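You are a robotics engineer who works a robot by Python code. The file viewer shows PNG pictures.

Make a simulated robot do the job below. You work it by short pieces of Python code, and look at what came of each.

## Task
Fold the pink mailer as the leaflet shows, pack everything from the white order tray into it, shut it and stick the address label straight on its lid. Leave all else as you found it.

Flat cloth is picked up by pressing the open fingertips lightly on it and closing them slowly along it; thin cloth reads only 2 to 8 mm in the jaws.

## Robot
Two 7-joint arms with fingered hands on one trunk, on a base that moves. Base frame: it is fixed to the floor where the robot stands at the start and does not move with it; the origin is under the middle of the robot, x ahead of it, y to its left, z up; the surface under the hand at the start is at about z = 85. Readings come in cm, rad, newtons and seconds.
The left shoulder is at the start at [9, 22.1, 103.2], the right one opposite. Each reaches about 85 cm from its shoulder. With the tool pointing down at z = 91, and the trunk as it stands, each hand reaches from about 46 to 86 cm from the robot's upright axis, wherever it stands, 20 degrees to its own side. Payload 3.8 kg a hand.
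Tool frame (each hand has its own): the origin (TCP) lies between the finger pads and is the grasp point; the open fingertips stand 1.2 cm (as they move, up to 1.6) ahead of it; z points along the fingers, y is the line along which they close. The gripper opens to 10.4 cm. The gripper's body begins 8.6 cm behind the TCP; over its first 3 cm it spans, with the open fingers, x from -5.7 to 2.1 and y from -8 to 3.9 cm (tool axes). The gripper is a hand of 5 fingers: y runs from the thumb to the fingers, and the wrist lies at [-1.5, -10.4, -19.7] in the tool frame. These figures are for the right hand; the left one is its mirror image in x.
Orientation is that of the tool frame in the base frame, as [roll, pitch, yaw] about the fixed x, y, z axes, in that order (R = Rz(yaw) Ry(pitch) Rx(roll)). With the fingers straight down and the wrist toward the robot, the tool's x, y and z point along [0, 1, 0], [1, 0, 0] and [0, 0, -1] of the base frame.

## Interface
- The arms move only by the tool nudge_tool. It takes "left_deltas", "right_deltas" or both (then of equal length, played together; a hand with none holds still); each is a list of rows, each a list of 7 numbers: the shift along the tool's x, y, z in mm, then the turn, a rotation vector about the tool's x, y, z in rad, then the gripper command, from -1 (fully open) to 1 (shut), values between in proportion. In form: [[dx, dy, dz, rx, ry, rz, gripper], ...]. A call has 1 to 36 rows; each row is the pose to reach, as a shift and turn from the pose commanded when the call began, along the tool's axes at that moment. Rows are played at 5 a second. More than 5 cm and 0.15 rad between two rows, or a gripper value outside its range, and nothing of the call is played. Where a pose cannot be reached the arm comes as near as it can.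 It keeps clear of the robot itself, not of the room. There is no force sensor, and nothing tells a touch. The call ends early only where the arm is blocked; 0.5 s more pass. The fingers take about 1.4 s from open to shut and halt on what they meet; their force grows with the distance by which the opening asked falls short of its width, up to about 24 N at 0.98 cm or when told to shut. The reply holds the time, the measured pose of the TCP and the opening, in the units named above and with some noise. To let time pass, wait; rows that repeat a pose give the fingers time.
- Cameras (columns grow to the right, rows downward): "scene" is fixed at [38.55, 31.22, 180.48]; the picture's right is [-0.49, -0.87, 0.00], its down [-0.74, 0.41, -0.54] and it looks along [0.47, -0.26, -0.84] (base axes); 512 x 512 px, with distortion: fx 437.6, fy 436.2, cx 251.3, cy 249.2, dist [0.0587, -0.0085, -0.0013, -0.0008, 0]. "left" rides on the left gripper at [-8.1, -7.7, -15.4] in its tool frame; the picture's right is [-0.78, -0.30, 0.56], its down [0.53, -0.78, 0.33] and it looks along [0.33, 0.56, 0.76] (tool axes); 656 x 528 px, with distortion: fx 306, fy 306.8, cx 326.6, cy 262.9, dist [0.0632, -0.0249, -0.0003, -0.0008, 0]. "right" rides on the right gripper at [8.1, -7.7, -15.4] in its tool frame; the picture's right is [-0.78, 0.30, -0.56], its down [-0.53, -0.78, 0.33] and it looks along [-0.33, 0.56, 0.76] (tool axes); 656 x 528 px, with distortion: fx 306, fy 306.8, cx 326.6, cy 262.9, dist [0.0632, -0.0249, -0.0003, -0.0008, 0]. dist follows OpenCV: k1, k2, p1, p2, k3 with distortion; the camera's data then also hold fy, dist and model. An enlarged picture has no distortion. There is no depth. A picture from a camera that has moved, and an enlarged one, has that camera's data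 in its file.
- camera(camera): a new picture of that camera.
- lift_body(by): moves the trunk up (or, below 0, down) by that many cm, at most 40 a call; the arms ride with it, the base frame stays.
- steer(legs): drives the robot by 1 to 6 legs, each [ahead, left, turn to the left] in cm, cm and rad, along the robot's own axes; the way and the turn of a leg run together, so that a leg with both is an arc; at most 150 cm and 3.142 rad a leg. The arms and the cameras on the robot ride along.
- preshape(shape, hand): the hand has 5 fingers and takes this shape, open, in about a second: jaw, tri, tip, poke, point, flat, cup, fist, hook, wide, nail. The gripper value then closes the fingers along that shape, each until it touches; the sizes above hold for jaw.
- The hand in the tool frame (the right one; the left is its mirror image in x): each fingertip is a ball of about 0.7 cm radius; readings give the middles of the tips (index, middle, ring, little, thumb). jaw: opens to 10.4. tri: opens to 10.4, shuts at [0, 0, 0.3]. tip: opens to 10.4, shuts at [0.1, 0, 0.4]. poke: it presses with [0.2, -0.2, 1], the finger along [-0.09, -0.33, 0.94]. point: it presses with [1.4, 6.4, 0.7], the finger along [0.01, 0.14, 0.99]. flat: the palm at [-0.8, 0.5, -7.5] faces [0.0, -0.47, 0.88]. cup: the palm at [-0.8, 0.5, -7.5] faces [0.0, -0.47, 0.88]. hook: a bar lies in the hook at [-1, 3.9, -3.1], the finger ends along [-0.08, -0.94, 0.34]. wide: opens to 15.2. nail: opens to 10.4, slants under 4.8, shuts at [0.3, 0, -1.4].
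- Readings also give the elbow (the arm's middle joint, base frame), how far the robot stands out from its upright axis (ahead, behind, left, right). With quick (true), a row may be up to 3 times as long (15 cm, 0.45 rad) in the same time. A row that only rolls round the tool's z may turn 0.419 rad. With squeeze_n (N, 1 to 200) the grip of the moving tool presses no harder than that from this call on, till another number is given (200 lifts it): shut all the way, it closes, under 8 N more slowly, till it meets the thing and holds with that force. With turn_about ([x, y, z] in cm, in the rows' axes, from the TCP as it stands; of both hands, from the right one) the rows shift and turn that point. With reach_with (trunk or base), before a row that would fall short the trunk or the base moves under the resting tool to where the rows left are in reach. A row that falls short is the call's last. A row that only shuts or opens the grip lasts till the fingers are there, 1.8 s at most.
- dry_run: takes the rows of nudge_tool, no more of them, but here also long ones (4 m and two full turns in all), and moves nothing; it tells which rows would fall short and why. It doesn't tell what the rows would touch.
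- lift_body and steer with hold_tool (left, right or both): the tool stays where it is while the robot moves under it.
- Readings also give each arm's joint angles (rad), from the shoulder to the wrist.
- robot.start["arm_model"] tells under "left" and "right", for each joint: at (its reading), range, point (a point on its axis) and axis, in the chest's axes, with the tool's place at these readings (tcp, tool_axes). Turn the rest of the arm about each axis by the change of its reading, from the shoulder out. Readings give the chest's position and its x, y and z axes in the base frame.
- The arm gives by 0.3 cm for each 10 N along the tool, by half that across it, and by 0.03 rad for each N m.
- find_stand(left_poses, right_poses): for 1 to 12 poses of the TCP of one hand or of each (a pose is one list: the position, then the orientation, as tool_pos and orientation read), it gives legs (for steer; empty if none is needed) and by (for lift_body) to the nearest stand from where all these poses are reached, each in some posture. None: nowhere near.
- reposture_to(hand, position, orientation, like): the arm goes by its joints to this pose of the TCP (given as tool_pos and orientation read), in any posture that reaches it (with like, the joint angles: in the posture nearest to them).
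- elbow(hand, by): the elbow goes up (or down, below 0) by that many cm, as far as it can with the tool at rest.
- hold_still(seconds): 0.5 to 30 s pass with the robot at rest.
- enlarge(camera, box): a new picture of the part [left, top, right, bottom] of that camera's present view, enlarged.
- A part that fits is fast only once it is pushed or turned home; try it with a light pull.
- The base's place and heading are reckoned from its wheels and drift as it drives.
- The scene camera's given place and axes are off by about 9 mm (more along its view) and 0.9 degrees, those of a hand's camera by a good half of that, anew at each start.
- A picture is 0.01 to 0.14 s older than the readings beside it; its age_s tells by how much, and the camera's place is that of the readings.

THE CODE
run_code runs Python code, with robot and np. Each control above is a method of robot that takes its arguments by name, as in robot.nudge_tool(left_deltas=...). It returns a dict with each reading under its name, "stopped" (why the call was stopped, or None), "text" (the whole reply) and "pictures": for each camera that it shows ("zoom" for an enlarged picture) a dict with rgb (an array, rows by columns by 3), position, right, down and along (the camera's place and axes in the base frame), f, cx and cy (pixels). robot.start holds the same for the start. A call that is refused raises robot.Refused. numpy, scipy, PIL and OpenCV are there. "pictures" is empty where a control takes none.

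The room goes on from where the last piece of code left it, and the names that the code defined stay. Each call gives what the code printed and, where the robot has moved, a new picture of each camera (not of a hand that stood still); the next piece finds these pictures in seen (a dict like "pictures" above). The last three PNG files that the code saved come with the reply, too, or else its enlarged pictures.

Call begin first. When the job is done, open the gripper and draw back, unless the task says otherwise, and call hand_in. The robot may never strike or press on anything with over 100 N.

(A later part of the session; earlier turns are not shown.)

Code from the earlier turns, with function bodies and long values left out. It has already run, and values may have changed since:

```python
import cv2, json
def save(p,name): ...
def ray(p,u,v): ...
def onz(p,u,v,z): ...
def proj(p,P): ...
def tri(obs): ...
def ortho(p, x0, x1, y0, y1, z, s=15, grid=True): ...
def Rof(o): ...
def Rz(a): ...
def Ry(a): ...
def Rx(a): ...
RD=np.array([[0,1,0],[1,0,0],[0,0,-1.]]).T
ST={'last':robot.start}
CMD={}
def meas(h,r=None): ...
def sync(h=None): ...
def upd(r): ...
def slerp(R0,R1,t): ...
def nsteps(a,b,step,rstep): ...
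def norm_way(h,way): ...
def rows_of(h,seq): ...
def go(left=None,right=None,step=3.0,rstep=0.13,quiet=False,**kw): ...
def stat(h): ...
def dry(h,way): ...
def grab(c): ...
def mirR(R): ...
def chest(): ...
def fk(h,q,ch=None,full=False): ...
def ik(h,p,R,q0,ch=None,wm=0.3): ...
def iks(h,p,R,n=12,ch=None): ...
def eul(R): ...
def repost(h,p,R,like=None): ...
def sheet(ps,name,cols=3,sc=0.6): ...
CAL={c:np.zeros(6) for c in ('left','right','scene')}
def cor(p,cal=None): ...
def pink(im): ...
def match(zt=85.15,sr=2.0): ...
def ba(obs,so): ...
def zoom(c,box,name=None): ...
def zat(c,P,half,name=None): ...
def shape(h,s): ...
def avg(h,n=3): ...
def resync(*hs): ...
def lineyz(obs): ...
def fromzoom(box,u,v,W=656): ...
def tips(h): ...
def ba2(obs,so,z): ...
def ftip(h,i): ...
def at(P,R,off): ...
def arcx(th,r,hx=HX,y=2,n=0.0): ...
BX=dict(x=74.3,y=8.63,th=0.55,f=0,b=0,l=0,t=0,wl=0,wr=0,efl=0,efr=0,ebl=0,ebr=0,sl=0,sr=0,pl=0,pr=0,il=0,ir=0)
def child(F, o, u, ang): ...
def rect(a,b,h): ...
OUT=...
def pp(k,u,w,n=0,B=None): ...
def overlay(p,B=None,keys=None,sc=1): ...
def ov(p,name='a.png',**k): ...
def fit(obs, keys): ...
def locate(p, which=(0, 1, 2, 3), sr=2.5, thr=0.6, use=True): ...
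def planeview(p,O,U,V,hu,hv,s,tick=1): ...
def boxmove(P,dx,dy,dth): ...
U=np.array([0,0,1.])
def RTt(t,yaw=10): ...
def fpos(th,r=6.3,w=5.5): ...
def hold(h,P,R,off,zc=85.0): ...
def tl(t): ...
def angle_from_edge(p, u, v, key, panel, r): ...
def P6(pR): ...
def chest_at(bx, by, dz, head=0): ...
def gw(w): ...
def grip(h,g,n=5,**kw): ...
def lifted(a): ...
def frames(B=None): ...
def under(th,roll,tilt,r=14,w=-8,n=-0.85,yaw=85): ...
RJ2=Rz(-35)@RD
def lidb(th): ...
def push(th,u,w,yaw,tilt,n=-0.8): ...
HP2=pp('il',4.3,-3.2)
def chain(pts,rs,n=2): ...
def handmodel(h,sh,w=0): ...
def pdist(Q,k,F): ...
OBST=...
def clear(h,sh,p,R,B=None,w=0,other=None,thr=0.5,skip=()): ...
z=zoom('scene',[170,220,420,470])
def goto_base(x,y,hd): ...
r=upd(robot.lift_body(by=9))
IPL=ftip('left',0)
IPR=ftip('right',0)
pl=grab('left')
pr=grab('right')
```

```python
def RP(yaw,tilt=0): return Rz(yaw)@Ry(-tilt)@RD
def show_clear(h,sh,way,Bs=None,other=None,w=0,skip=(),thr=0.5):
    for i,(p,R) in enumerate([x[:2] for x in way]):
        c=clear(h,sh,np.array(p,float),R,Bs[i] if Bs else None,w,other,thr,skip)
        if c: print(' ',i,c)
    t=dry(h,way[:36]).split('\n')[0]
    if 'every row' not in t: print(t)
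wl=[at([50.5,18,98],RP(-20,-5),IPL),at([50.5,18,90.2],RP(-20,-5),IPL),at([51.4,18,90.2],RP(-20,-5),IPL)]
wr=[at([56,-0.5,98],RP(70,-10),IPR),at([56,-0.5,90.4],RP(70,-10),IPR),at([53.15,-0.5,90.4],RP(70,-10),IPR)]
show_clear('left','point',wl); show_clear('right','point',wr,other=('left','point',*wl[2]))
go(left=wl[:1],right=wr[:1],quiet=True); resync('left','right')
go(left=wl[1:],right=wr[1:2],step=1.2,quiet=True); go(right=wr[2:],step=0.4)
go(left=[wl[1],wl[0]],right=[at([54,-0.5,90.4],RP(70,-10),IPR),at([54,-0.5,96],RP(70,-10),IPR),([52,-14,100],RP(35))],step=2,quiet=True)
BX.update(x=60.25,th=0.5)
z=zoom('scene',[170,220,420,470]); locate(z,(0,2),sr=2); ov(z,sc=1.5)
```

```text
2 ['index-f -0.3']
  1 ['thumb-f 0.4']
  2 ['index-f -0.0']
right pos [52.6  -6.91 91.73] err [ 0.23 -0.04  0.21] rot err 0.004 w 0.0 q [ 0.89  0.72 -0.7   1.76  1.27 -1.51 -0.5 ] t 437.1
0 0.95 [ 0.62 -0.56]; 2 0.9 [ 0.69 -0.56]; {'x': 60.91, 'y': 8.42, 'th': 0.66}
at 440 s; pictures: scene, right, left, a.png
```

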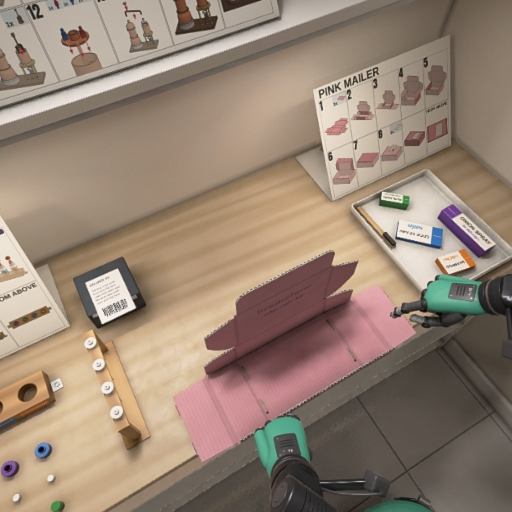

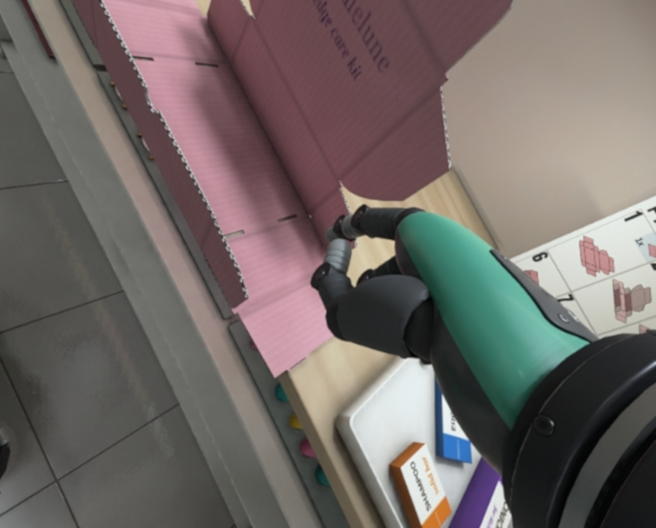

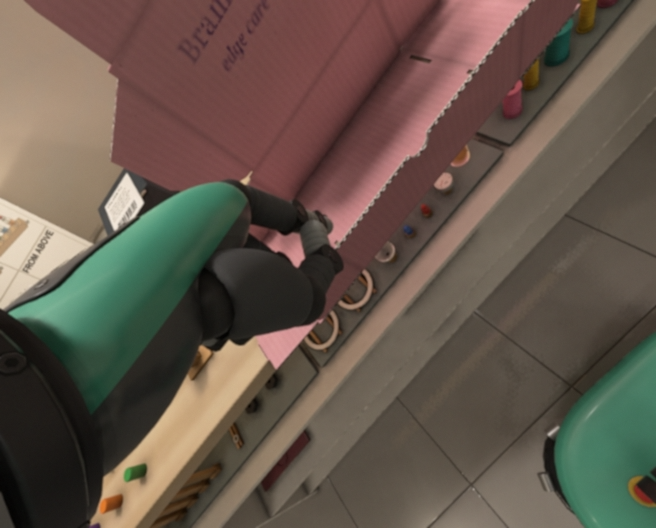

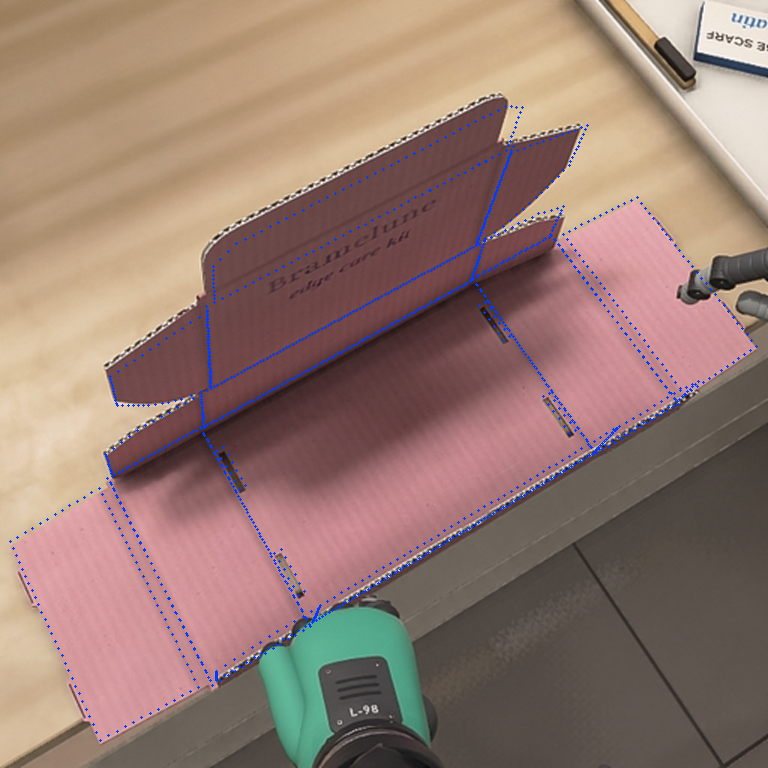

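```python
BX.update(x=60.8,b=90.5,l=0)
def earway(k,angs,yaws,tilt=-5,r=4.6,hgt=5.3,n=-0.85):
    h='left' if k[-1]=='l' else 'right'; off=IPL if h=='left' else IPR
    sg=np.sign(np.array(OUT[k])[2,1]); way=[];Bs=[]
    for a,y in zip(angs,yaws):
        B=dict(BX);B[k]=a; way.append(at(pp(k,r,sg*hgt,n,B),RP(BX['th']+(y if h=='right' else -y),tilt),off)); B=dict(B); B[k]=max(a,BX[k]); Bs.append(B)
    return way,Bs
HL=(np.array([59.8,14,86.4]),RP(-55))
print(clear('left','jaw',*HL))
angs=[-18,0,20,40,60,80,100,120,132,143]
wf,Bf=earway('efr',angs,[55,55,50,45,40,35,30,30,30,30])
show_clear('right','point',wf,Bf,other=('left','jaw',*HL))
print('back')
wb,Bb=earway('ebr',angs,[75,70,62,55,45,35,25,20,20,20],r=5.0,hgt=5.0)
show_clear('right','point',wb,Bb,other=('left','jaw',*HL))
```

```text
['index-base 0.2', 'index-TABLE 0.4', 'middle-base 0.2', 'middle-TABLE 0.4', 'ring-base 0.5', 'thumb-base 0.2', 'thumb-TABLE 0.4']
  1 ['index-efr -0.2']
  2 ['index-efr -0.1']
  3 ['index-efr -0.1']
  4 ['index-efr -0.0']
  5 ['index-efr 0.0']
  6 ['index-efr 0.1']
  7 ['index-efr 0.1']
  8 ['index-efr 0.1', 'thumb-efr 0.5']
  9 ['index-efr 0.2', 'thumb-f 0.5']
back
  1 ['index-ebr 0.1']
  2 ['index-ebr 0.1']
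  3 ['index-ebr 0.1']
  4 ['index-ebr 0.1']
  5 ['index-ebr 0.1']
  6 ['index-ebr 0.0']
  7 ['index-ebr 0.0']
  8 ['index-ebr -0.0']
  9 ['index-ebr -0.0']
right hand would fall short: row 1 (row 1: the arm is stretched; short by 1.1 cm and 0.035 rad; another posture of the arm reaches the last pose; with reach_with the robot looks for a place from which the rows are in reach)
at 440 s; pictures: scene
```

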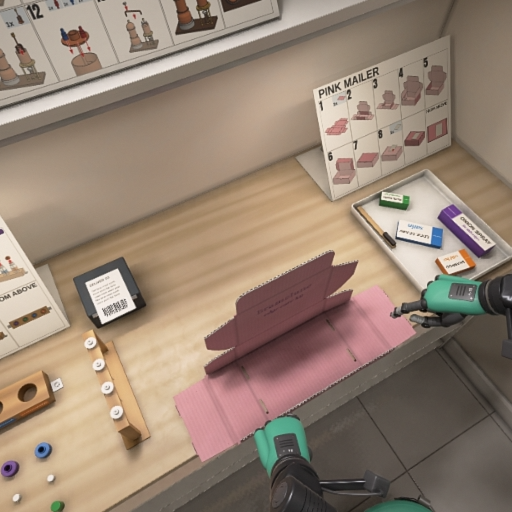

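```python
def press(h,xy,R,zc=85.7,top=97):
    go(**{h:[([xy[0],xy[1],top],R),([xy[0],xy[1],89],R)]},quiet=True); resync(h)
    go(**{h:[([xy[0],xy[1],zc],R)]},step=0.9)
go(left=[([54,18,101],RP(-40))],quiet=True); shape('left','jaw'); grip('left',1,n=7)
press('left',(59.8,14),RP(-55))
p0,R0=wf[0]
go(right=[(p0+6*U,R0)],quiet=True); resync('right'); go(right=[wf[0]],step=2,quiet=True)
go(right=wf[1:],step=0.8,rstep=0.06)
BX['efr']=140; a=grab('left'); ia=overlay(a,keys=['f','efr','base'])
go(right=wf[8:3:-1],step=1.5)
BX['efr']=90; b=grab('left'); sheet([ia,overlay(b,keys=['f','efr','base'])],'a.png',2,1)
```

```text
left jaw 9.49 [[-0.6, 5.88, 0.32], [1.09, 4.99, 0.43], [2.63, 5.09, 0.19], [4.38, 4.51, -1.25], [-0.26, -5.25, 0.46]] None
left width 0.03 [[-0.48, 0.75, 0.42], [1.07, 0.27, 0.33], [2.67, 0.45, 0.03], [4.33, 0.61, -1.17], [-0.03, -0.32, 0.3]]
left pos [59.79 14.06 86.08] err [-0.01  0.06  0.38] rot err 0.010 w 0.03 q [ 1.    0.56 -0.98  1.51  1.14 -1.06 -0.25] t 454.0
right pos [51.59 -4.59 90.72] err [-0.09 -0.12 -0.45] rot err 0.004 w 0.0 q [ 0.7   0.73 -0.66  2.02  0.83 -1.42  0.29] t 462.6
right pos [ 52.58 -11.49  90.97] err [-0.13 -0.07 -0.21] rot err 0.006 w 0.0 q [ 0.67  0.9  -0.56  1.95  1.1  -1.31 -0.04] t 464.7
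at 465 s; pictures: scene, right, left, a.png
```

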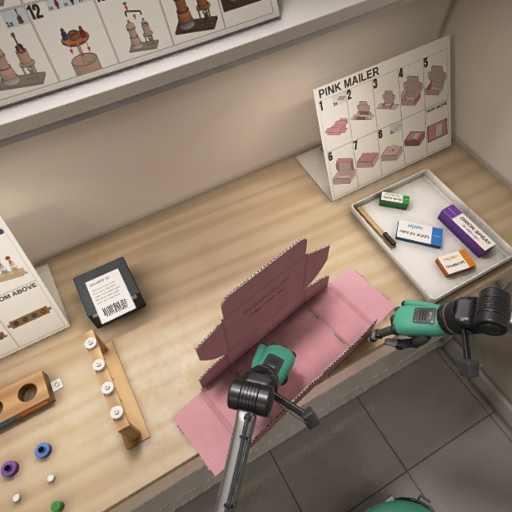

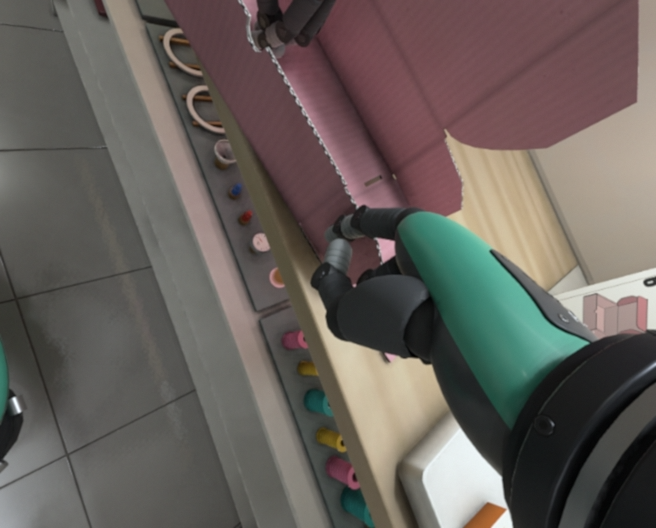

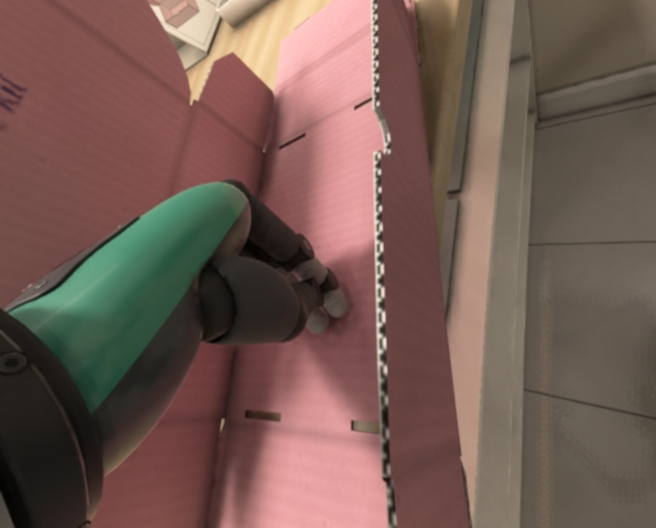

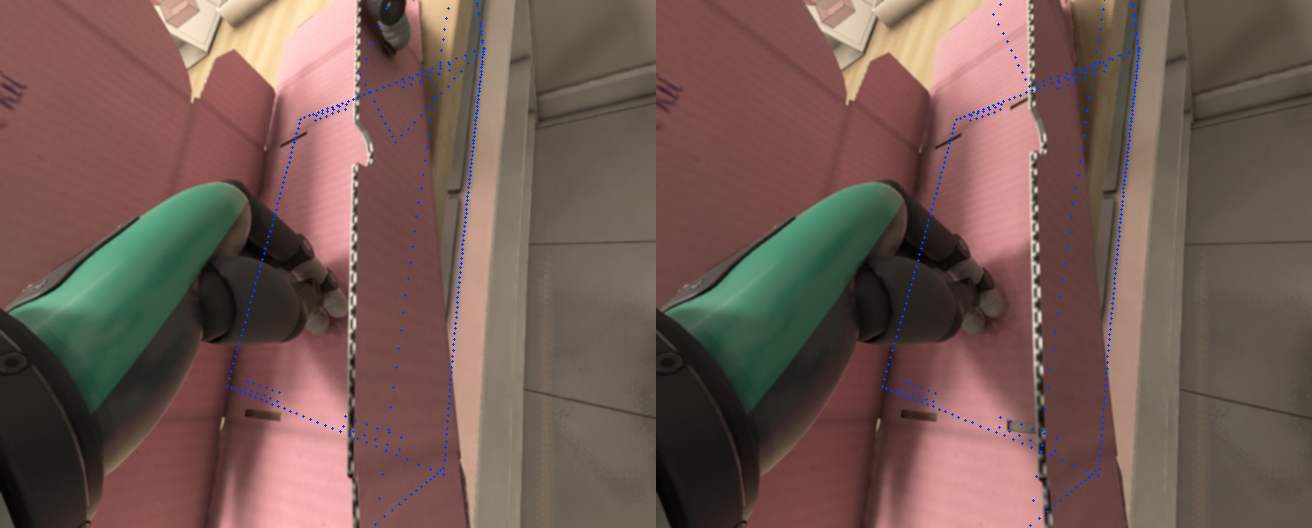

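```python
p,R=CMD['right']; go(right=[(p+[-1.5,-1,0],R),(p+[-1.5,-3,9],R)],left=[([59.8,14,97],None),([52,24,101],RP(-25))],quiet=True)
shape('left','point'); IPL=ftip('left',0)
BX.update(efr=0,th=13,x=61.7,y=8.7)
z=zoom('scene',[170,220,420,470]); locate(z,(0,2),sr=2.5); ov(z,sc=1.5)
```

```text
left point 9.58 [[-1.43, 6.4, -0.09], [0.89, -0.66, -5.57], [2.57, -1.15, -5.83], [3.83, -1.0, -6.26], [-1.75, 3.15, -2.59]] None
0 0.35 [-0.94  2.38]; 2 0.92 [0.94 0.38]; {'x': 61.7, 'y': 8.7, 'th': 13}
at 469 s; pictures: scene, right, left, a.png
```

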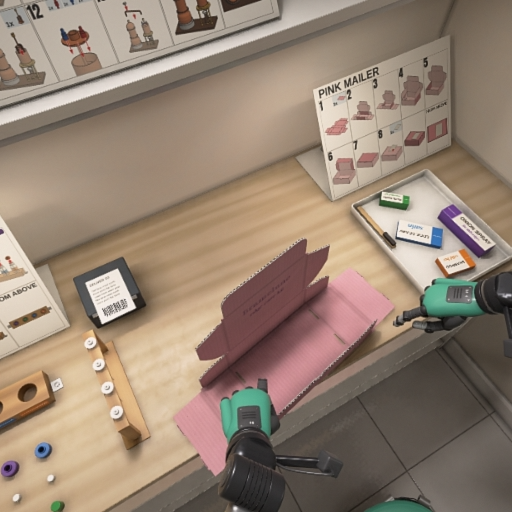

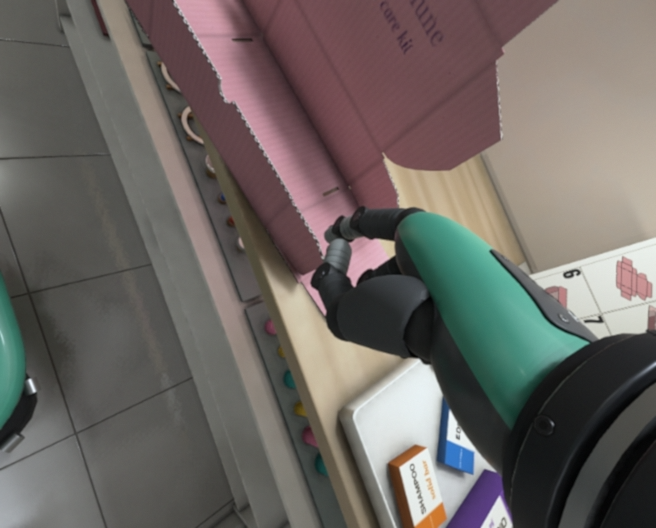

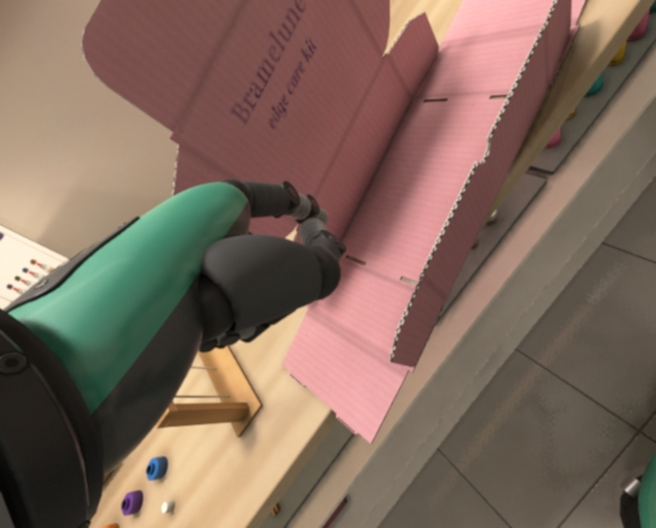

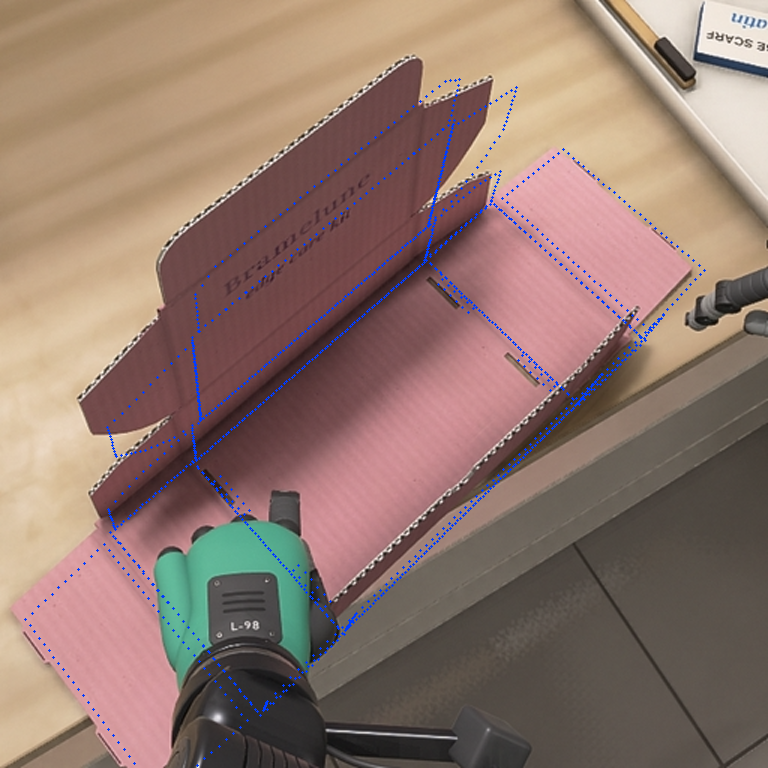

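```python
pl=grab('left')
fit([(z,553/1.5,149/1.5,'ir',6.95,7.1),(z,692/1.5,272/1.5,'ir',6.95,-7.1),(z,11/1.5,608/1.5,'il',6.95,-7.1),(pl,372,443,'il',6.95,7.1),(pl,283,365,'il',6.95,-7.1)],['x','y','th'])
fit([(z,79/1.5,399/1.5,'wl',6.5,-12),(z,492/1.5,76/1.5,'wr',6.5,12),(z,91/1.5,494/1.5,'ebl',7.3,-5.6),(z,638/1.5,309/1.5,'efr',7.3,-5.6),(pl,392,360,'efl',7.3,5.6),(pl,487,155,'f',7.33,-1.15),(pl,425,13,'ebr',7.3,5.6)],['f','b','l','efr'])
def squareup(xt=52.7):
    L=pp('f',5.2,-9); Rr=pp('f',5.3,9); print(L,Rr)
    lean=5.2*np.cos(np.radians(BX['f']))
    wl=[at([min(L[0],xt)-2.2,L[1],98],RP(-20,-5),IPL),at([min(L[0],xt)-2.2,L[1],90.2],RP(-20,-5),IPL),at([xt-lean-1.2,L[1],90.2],RP(-20,-5),IPL)]
    wr=[at([Rr[0]+2,Rr[1],98],RP(70,-10),IPR),at([Rr[0]+2,Rr[1],90.4],RP(70,-10),IPR),at([xt-lean+0.3,Rr[1]-0.8,90.4],RP(70,-10),IPR)]
    go(left=wl[:1],right=wr[:1],quiet=True); resync('left','right')
    go(left=wl[1:],right=wr[1:2],step=1.2,quiet=True); go(right=wr[2:],step=0.4)
    p,R=wr[2]
    go(left=[wl[1],wl[0],([50,28,102],RP(-25))],right=[(p+[1,0,0],R),(p+[1,0,6],R),([52,-14,100],RP(35))],step=2,quiet=True)
squareup()
BX.update(x=60.4,th=0.5,y=8.7)
z=zoom('scene',[170,220,420,470]); locate(z,(0,2),sr=2); ov(z,sc=1.5)
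```

```text
{'x': 62.44, 'y': 9.35, 'th': 12.26} res [ 1.4 -1.   1.2 -1.9 -1.1  0.1 -0.2  1.5 -0.9 -0. ]
{'f': 85.75, 'b': 88.72, 'l': -2.84, 'efr': 7.54} res [-0.8  2.4  0.  -2.4  0.1  2.2  1.9 -2.4  1.5  4.7 -3.4  6.4 -3.3 -3.5]
[52.7  16.44 90.29] [56.51 -1.15 90.39]
right pos [51.85 -8.13 91.6 ] err [0.01 0.19 0.08] rot err 0.009 w 0.0 q [ 0.84  0.76 -0.66  1.79  1.29 -1.5  -0.52] t 476.9
0 0.93 [-0.12 -1.  ]; 2 0.87 [-0.31 -1.  ]; {'x': 60.19, 'y': 7.66, 'th': 0.02}
at 480 s; pictures: scene, right, left, a.png
```

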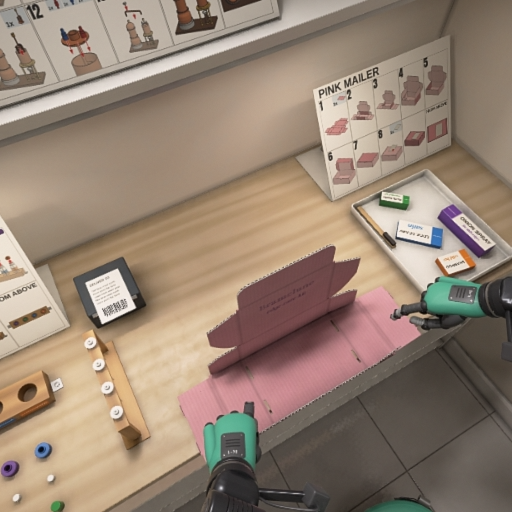

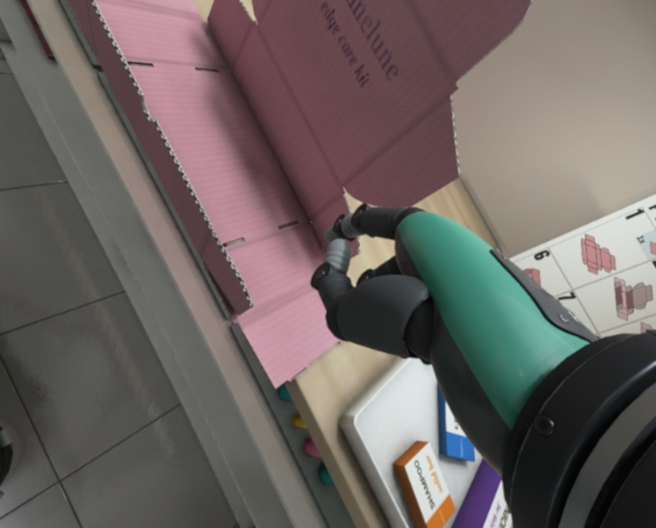

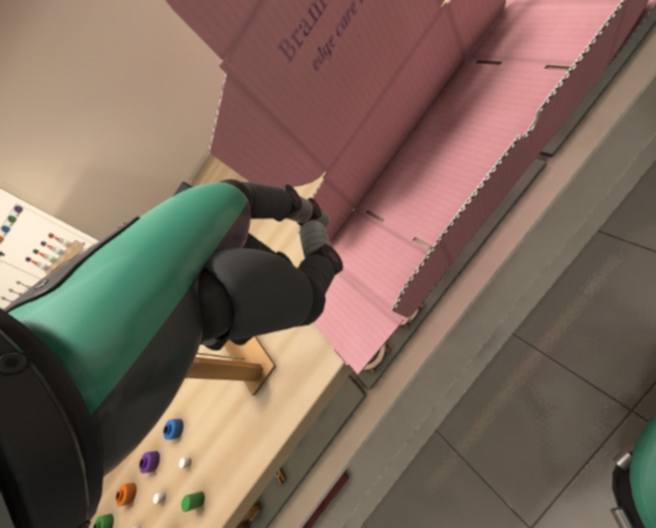

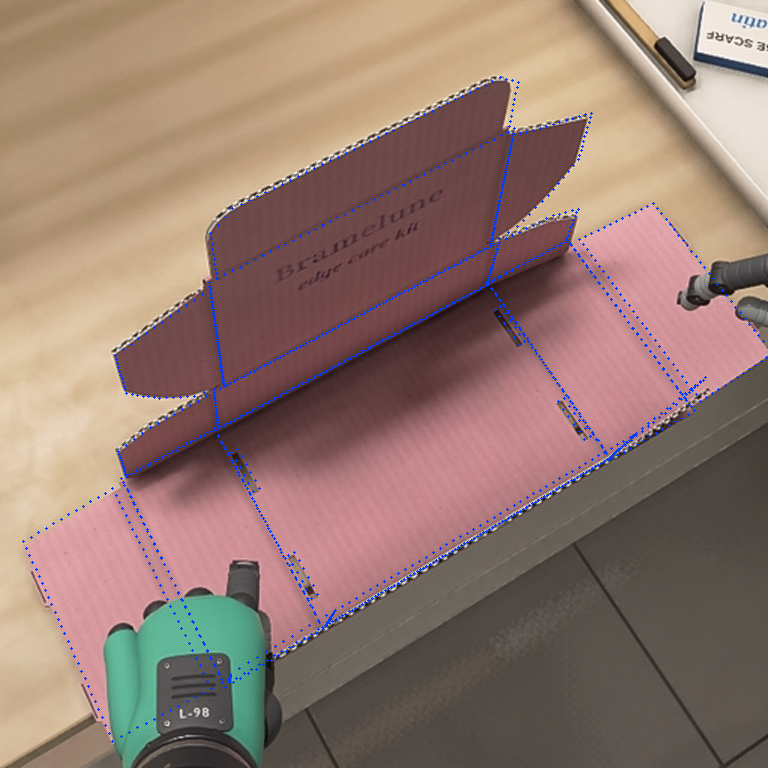

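```python
BX.update(x=60.15,efr=0,f=86,b=89,l=-2)
go(left=[([44,30,108],RP(-40))],right=[([44,-16,108],RP(45))],quiet=True)
goto_base(12,8,0); r=upd(robot.lift_body(by=-4)); resync('left','right')
shape('left','jaw'); grip('left',0.86,n=7)
pl=grab('left'); pr=grab('right'); locate(pl,(0,1,2,3),use=False); locate(pr,(0,1,2,3),use=False)
HL=(np.array([60.5,9.5,86.4]),RP(-75))
print(clear('left','jaw',*HL,w=0.7,skip=('base','table')))
angs=[-18,0,20,40,60,80,100,120,132,143]
wf,Bf=earway('efr',angs,[62,62,65,70,75,80,88,95,98,100],tilt=12,r=6,hgt=1.9)
show_clear('right','point',wf,Bf,other=('left','jaw',*HL),thr=0.4)
print('back')
wb,Bb=earway('ebr',angs,[88,88,85,80,72,62,55,45,40,38],tilt=12,r=6,hgt=1.9)
show_clear('right','point',wb,Bb,other=('left','jaw',*HL),thr=0.4)
```

```text
[12.31, 7.74, 0.002] None
left jaw 9.78 [[-0.57, 5.82, 0.36], [1.09, 5.73, 0.45], [2.7, 4.85, 0.25], [4.44, 4.61, -1.38], [-0.03, -5.58, 0.29]] None
left width 0.68 [[-0.66, 1.08, 0.42], [1.07, 0.95, 0.24], [2.76, 1.12, 0.14], [4.33, 1.3, -1.23], [0.09, -1.14, 0.33]]
0 0.85 [ 0.69 -0.06]; 1 0.85 [-0.25 -0.12]; 2 0.61 [ 1.   -0.12]; 3 0.58 [-1.12  0.  ]; {'x': 60.15, 'y': 7.66, 'th': 0.02}
0 0.65 [ 0.94 -0.06]; 1 0.77 [-0.31 -0.12]; 2 0.69 [0.88 0.  ]; 3 0.79 [-0.62 -0.06]; {'x': 60.15, 'y': 7.66, 'th': 0.02}
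[]
  1 ['index-efr -0.0']
  2 ['index-efr -0.0']
  3 ['index-efr -0.0']
  4 ['index-efr -0.0']
  5 ['index-efr -0.0']
  6 ['index-efr 0.0']
  7 ['index-efr 0.0']
  8 ['index-efr 0.0']
  9 ['index-efr 0.0']
back
  1 ['index-ebr 0.1']
  2 ['index-ebr 0.1']
  3 ['index-ebr 0.1']
  4 ['index-ebr 0.0']
  5 ['index-ebr 0.0']
  6 ['index-ebr 0.0']
  7 ['index-ebr 0.0']
  8 ['index-ebr -0.0']
  9 ['index-ebr -0.0']
at 491 s; pictures: scene, right, left
```

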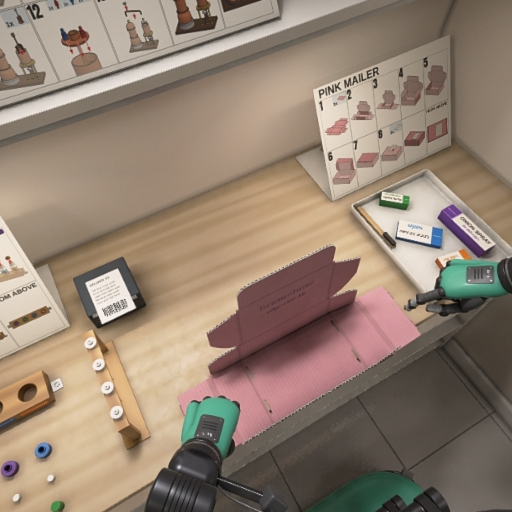

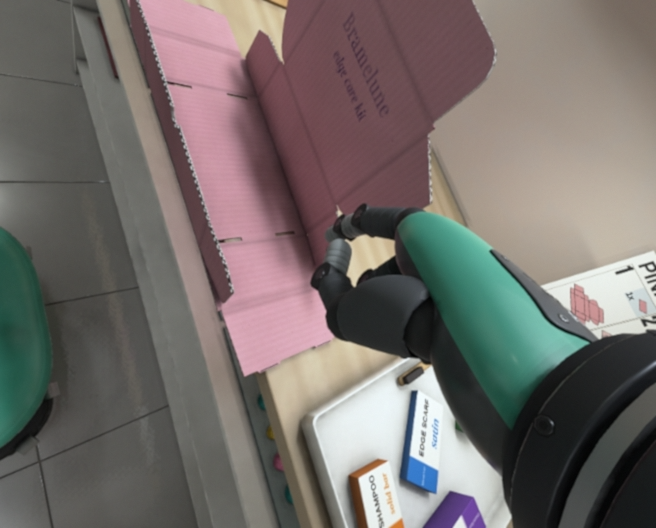

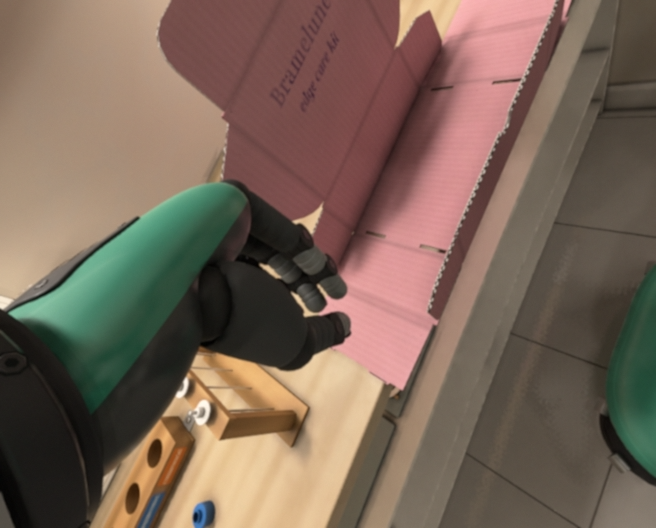

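```python
BX.update(x=60.3,y=7.6); CAL['scene'][:2]+=[0.1,-0.05]
wf,Bf=earway('efr',angs,[62,62,65,70,75,80,88,95,98,100],tilt=12,r=6,hgt=1.9)
press('left',(60.5,9.5),RP(-75),zc=85.55); print(tips('left')[:,2])
p0,R0=wf[0]
go(right=[(p0+9*U,R0),(p0+3*U,R0)],quiet=True); resync('right'); go(right=[wf[0]],step=2,quiet=True)
go(right=wf[1:5],step=0.7,rstep=0.06)
BX['efr']=60; a=grab('left'); ov(a,keys=['f','efr','base'])
```

```text
left pos [60.56  9.42 86.47] err [ 0.06 -0.08  0.92] rot err 0.008 w 0.81 q [ 0.96  0.56 -0.88  1.78  1.23 -1.27 -0.4 ] t 497.7
[86.06 86.24 86.35 87.72 86.13]
right pos [ 57.22 -14.03  85.92] err [ 0.12  0.02 -0.11] rot err 0.011 w 0.0 q [ 0.32  0.77 -0.07  1.87  1.56 -1.43 -0.98] t 506.3
at 506 s; pictures: scene, right, left, a.png
```

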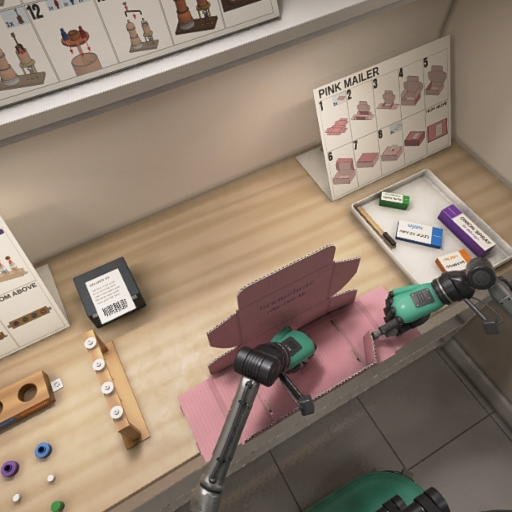

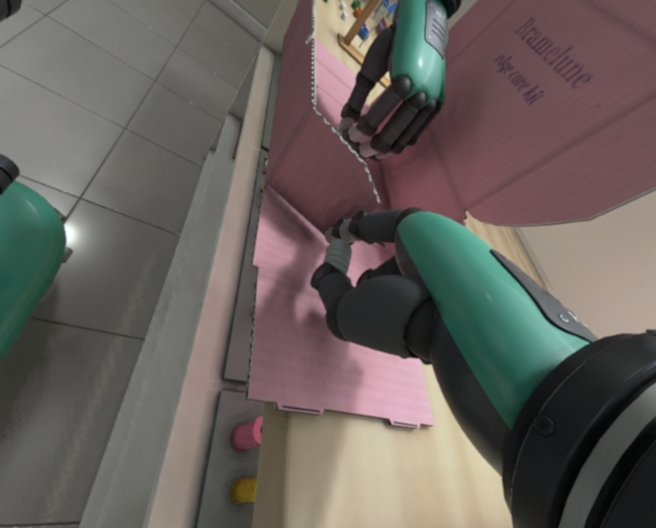

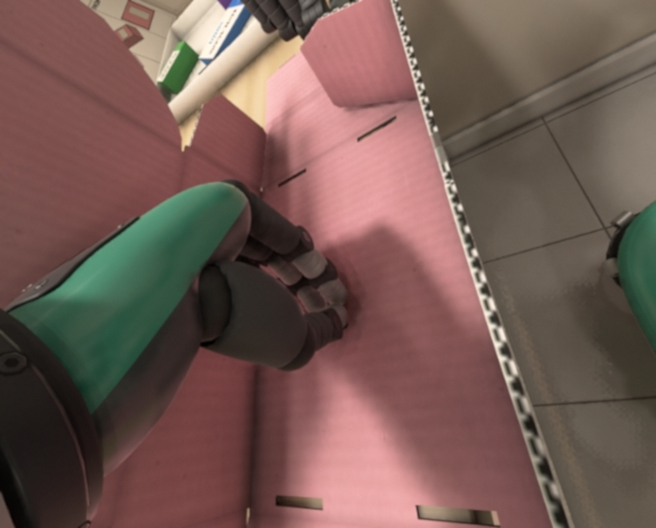

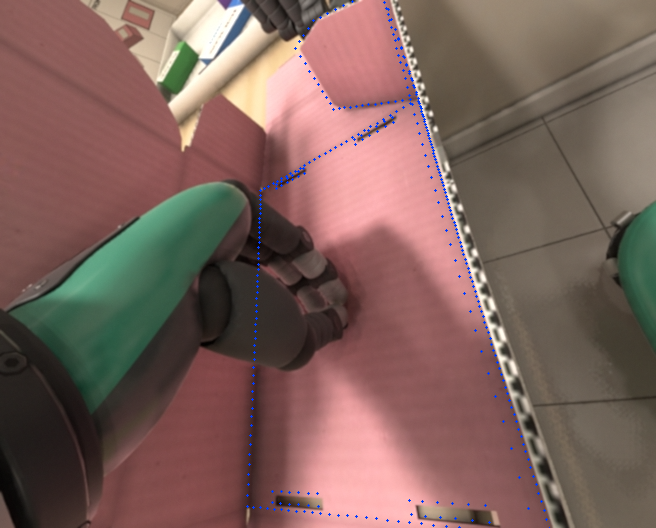

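```python
go(right=wf[5:],step=0.7,rstep=0.06)
BX['efr']=140; a=grab('left'); ia=overlay(a,keys=['f','efr','base'])
go(right=wf[8:3:-1],step=1.5)
BX['efr']=90; b=grab('left'); sheet([ia[:300,200:520],overlay(b,keys=['f','efr','base'])[:300,200:520]],'a.png',2,1.5)
```

```text
right pos [59.35 -5.6  85.95] err [ 0.02 -0.08 -0.04] rot err 0.011 w 9.61 q [ 0.7   0.56 -0.39  1.6   1.56 -1.66 -1.2 ] t 510.2
right pos [ 57.33 -14.13  85.81] err [ 0.23 -0.08 -0.22] rot err 0.010 w 9.61 q [ 0.32  0.78 -0.07  1.87  1.56 -1.42 -0.98] t 512.4
at 512 s; pictures: scene, right, a.png
```

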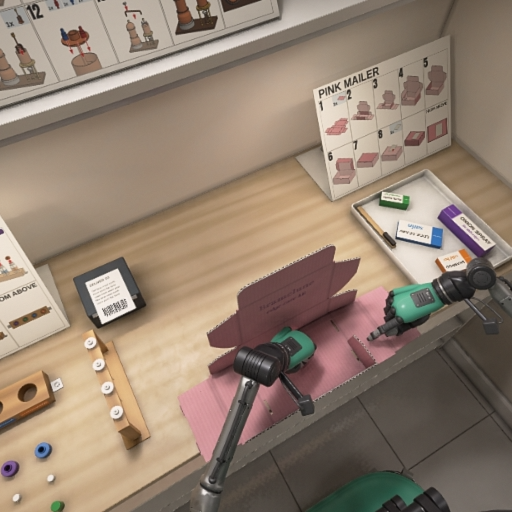

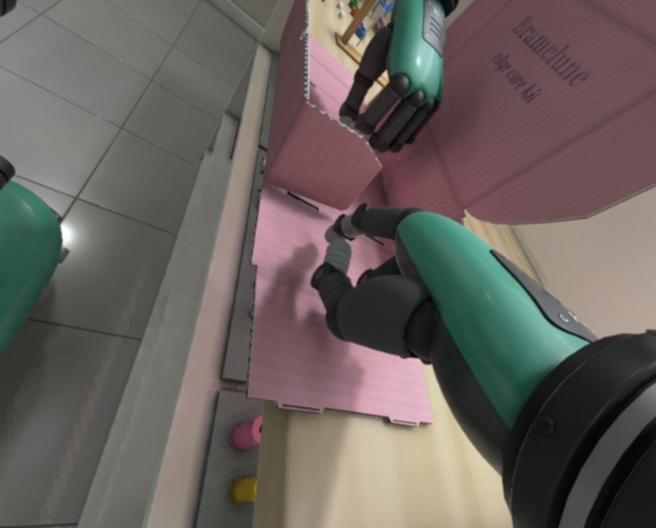

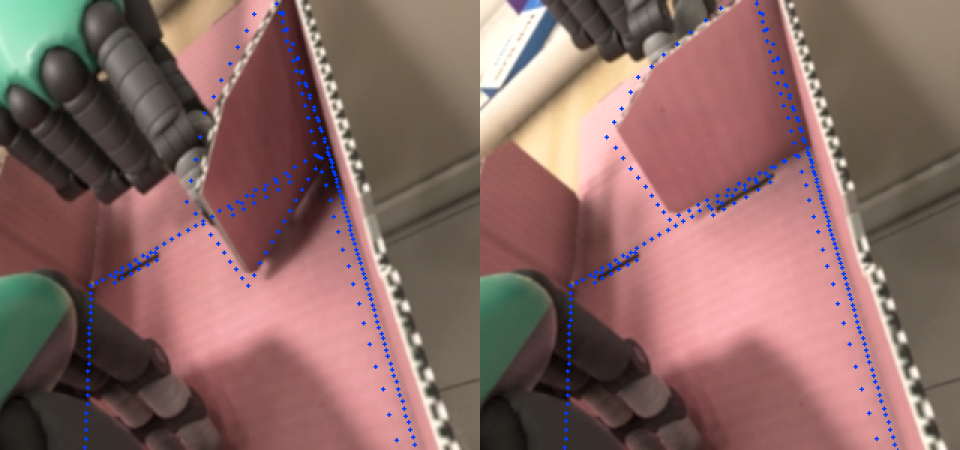

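```python
BX.update(efr=93,f=84)
wb,Bb=earway('ebr',angs,[88,88,85,80,72,62,55,45,40,38],tilt=12,r=6,hgt=1.9)
p0,R0=wb[0]; pc,Rc=CMD['right']
pre=[(pc+[0,-6,2],Rc),(p0+[0,-5,2],R0),(p0,R0)]
show_clear('right','point',pre+wb,[BX]*3+Bb,other=('left','jaw',*HL),thr=0.4,skip=(('index','ebr'),))
go(right=pre[:2],quiet=True); resync('right'); go(right=pre[2:],step=1.5,quiet=True)
go(right=wb[1:6],step=0.7,rstep=0.06)
BX['ebr']=80; a=grab('left'); ov(a,keys=['b','ebr','efr','base'])
```

```text
10 ['thumb-efr -0.4']
  11 ['thumb-efr -0.6']
  12 ['thumb-efr -0.7']
right pos [ 60.63 -11.86  85.46] err [ 0.06  0.12 -0.34] rot err 0.005 w 0.0 q [ 0.35  0.74 -0.14  1.9   1.37 -1.26 -0.73] t 522.5
at 522 s; pictures: scene, right, a.png
```

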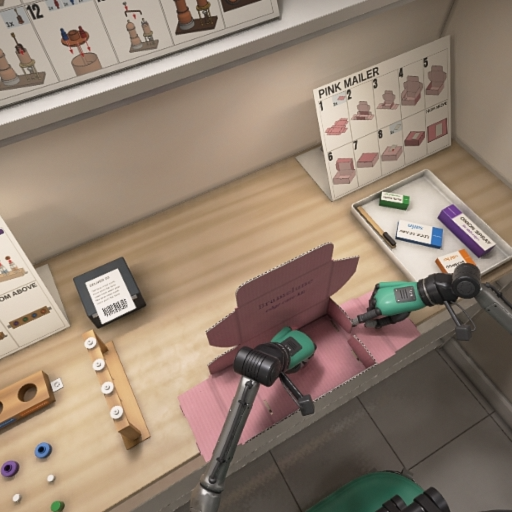

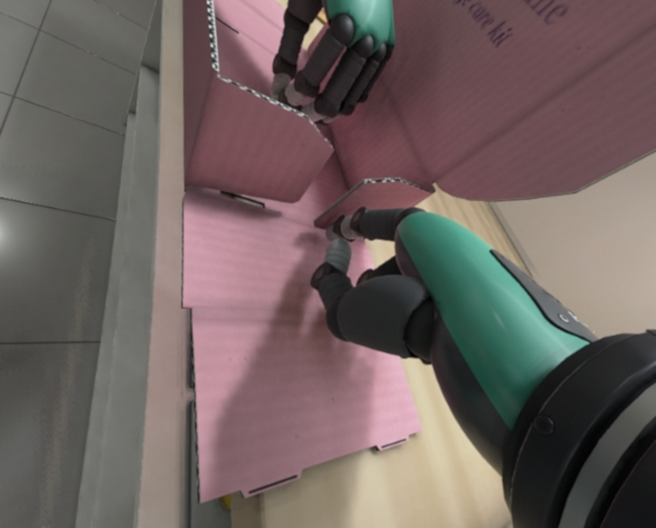

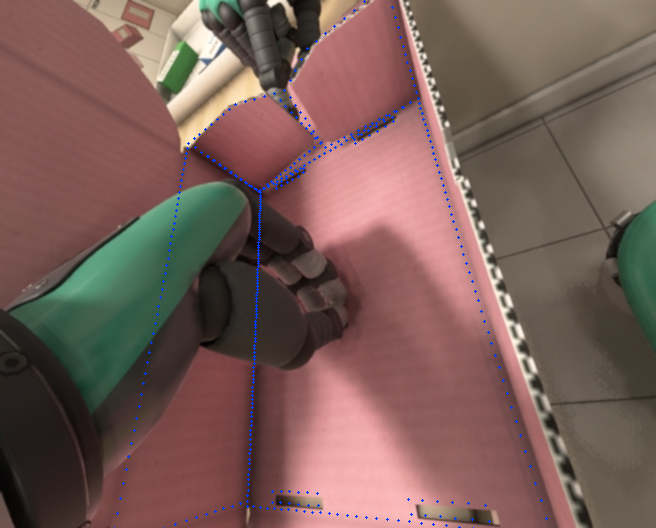

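```python
wb,Bb=earway('ebr',angs,[88,88,85,80,72,62,60,58,56,55],tilt=12,r=5.8,hgt=1.9)
show_clear('right','point',wb[5:],Bb[5:],other=('left','jaw',*HL),thr=0.4,skip=(('index','ebr'),))
go(right=wb[6:],step=0.7,rstep=0.06)
BX['ebr']=140; a=grab('left'); ia=overlay(a,keys=['b','ebr','efr','base'])
go(right=wb[8:3:-1],step=1.5)
BX['ebr']=92; b=grab('left'); sheet([ia[:300,150:470],overlay(b,keys=['b','ebr','efr','base'])[:300,150:470]],'a.png',2,1.5)
```

```text
3 ['thumb-efr 0.1']
  4 ['thumb-efr 0.1']
right pos [61.11 -5.65 85.29] err [-0.31  0.08 -0.48] rot err 0.004 w 9.63 q [ 0.39  0.65 -0.28  1.99  1.12 -1.19 -0.46] t 525.2
right pos [ 62.76 -13.86  85.36] err [-0.07  0.06 -0.42] rot err 0.007 w 9.63 q [ 0.52  0.73 -0.21  1.68  1.5  -1.39 -0.97] t 527.4
at 527 s; pictures: scene, right, a.png
```

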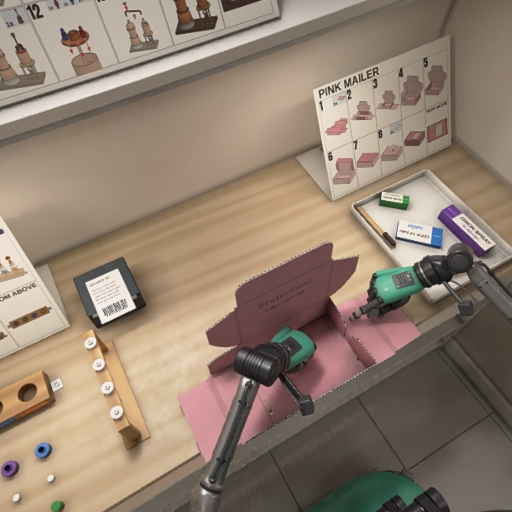

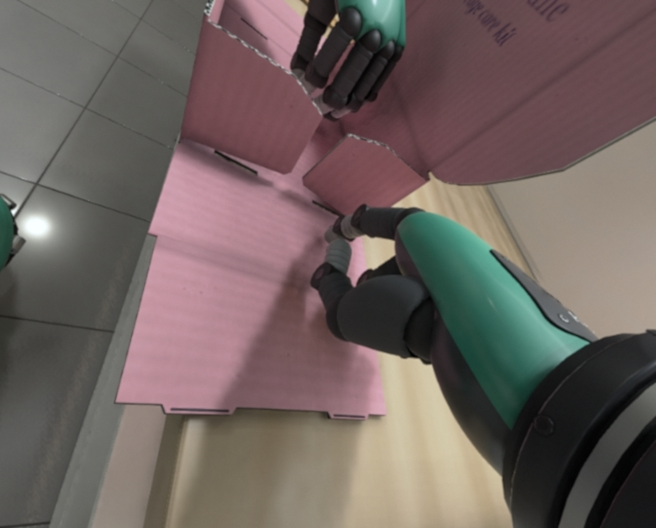

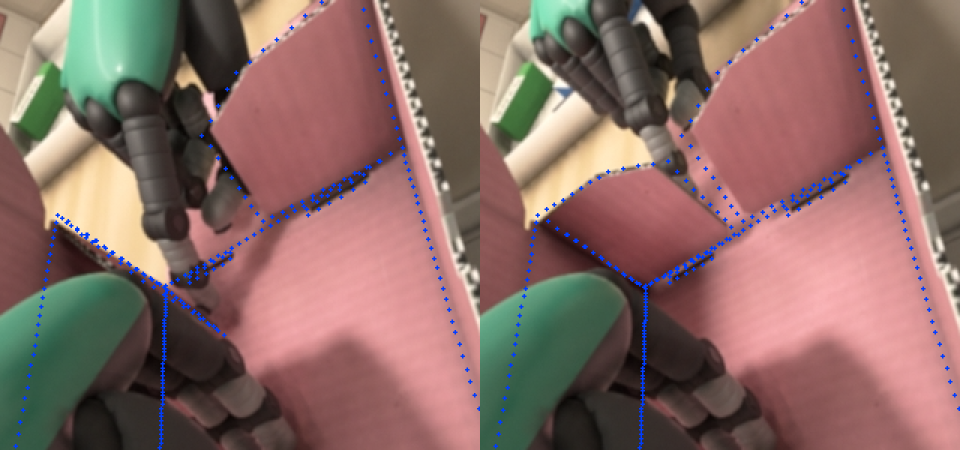

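```python
BX.update(ebr=95,efr=94,f=83)
p,R=CMD['right']; go(right=[(p+[0,-2,10],R),([54,-14,102],RP(60))],left=[([60.5,9.5,97],None),([55,27,101],RP(-55))],quiet=True)
shape('left','point'); shape('right','jaw'); grip('right',0.86,n=7); IPL=ftip('left',0); resync('left','right')
pl=grab('left'); pr=grab('right'); sheet([overlay(pl),overlay(pr)],'a.png',2,1)
HR=(np.array([60.5,5.7,86.4]),RP(75))
print(clear('right','jaw',*HR,w=0.7,skip=('base','table')))
wf,Bf=earway('efl',angs,[62,62,65,70,75,80,88,95,98,100],tilt=3,r=6,hgt=2.0)
show_clear('left','point',wf,Bf,other=('right','jaw',*HR),thr=0.4,skip=(('index','efl'),))
print('back')
B0=dict(BX); BX['efl']=94
wb,Bb=earway('ebl',angs,[88,88,85,80,72,64,62,60,58,57],tilt=-4,r=5.9,hgt=2.0)
show_clear('left','point',wb,Bb,other=('right','jaw',*HR),thr=0.4,skip=(('index','ebl'),)); BX['efl']=0
```

```text
left point 0.03 [[-1.47, 6.46, -0.1], [0.86, -0.79, -5.28], [2.52, -0.94, -6.2], [3.64, -0.87, -6.39], [-1.95, 3.25, -2.79]] None
right jaw 9.62 [[0.63, 5.76, 0.26], [-1.09, 5.27, 0.54], [-2.86, 5.49, 0.17], [-4.43, 4.48, -1.45], [0.22, -5.28, 0.31]] None
right width 0.72 [[0.62, 1.08, 0.42], [-1.17, 1.12, 0.33], [-2.82, 1.05, -0.02], [-4.34, 1.32, -1.2], [-0.01, -1.11, 0.31]]
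[]
back
  8 ['thumb-efl 0.3']
  9 ['little-wl 0.3', 'thumb-efl 0.2']
at 539 s; pictures: scene, right, left, a.png
```

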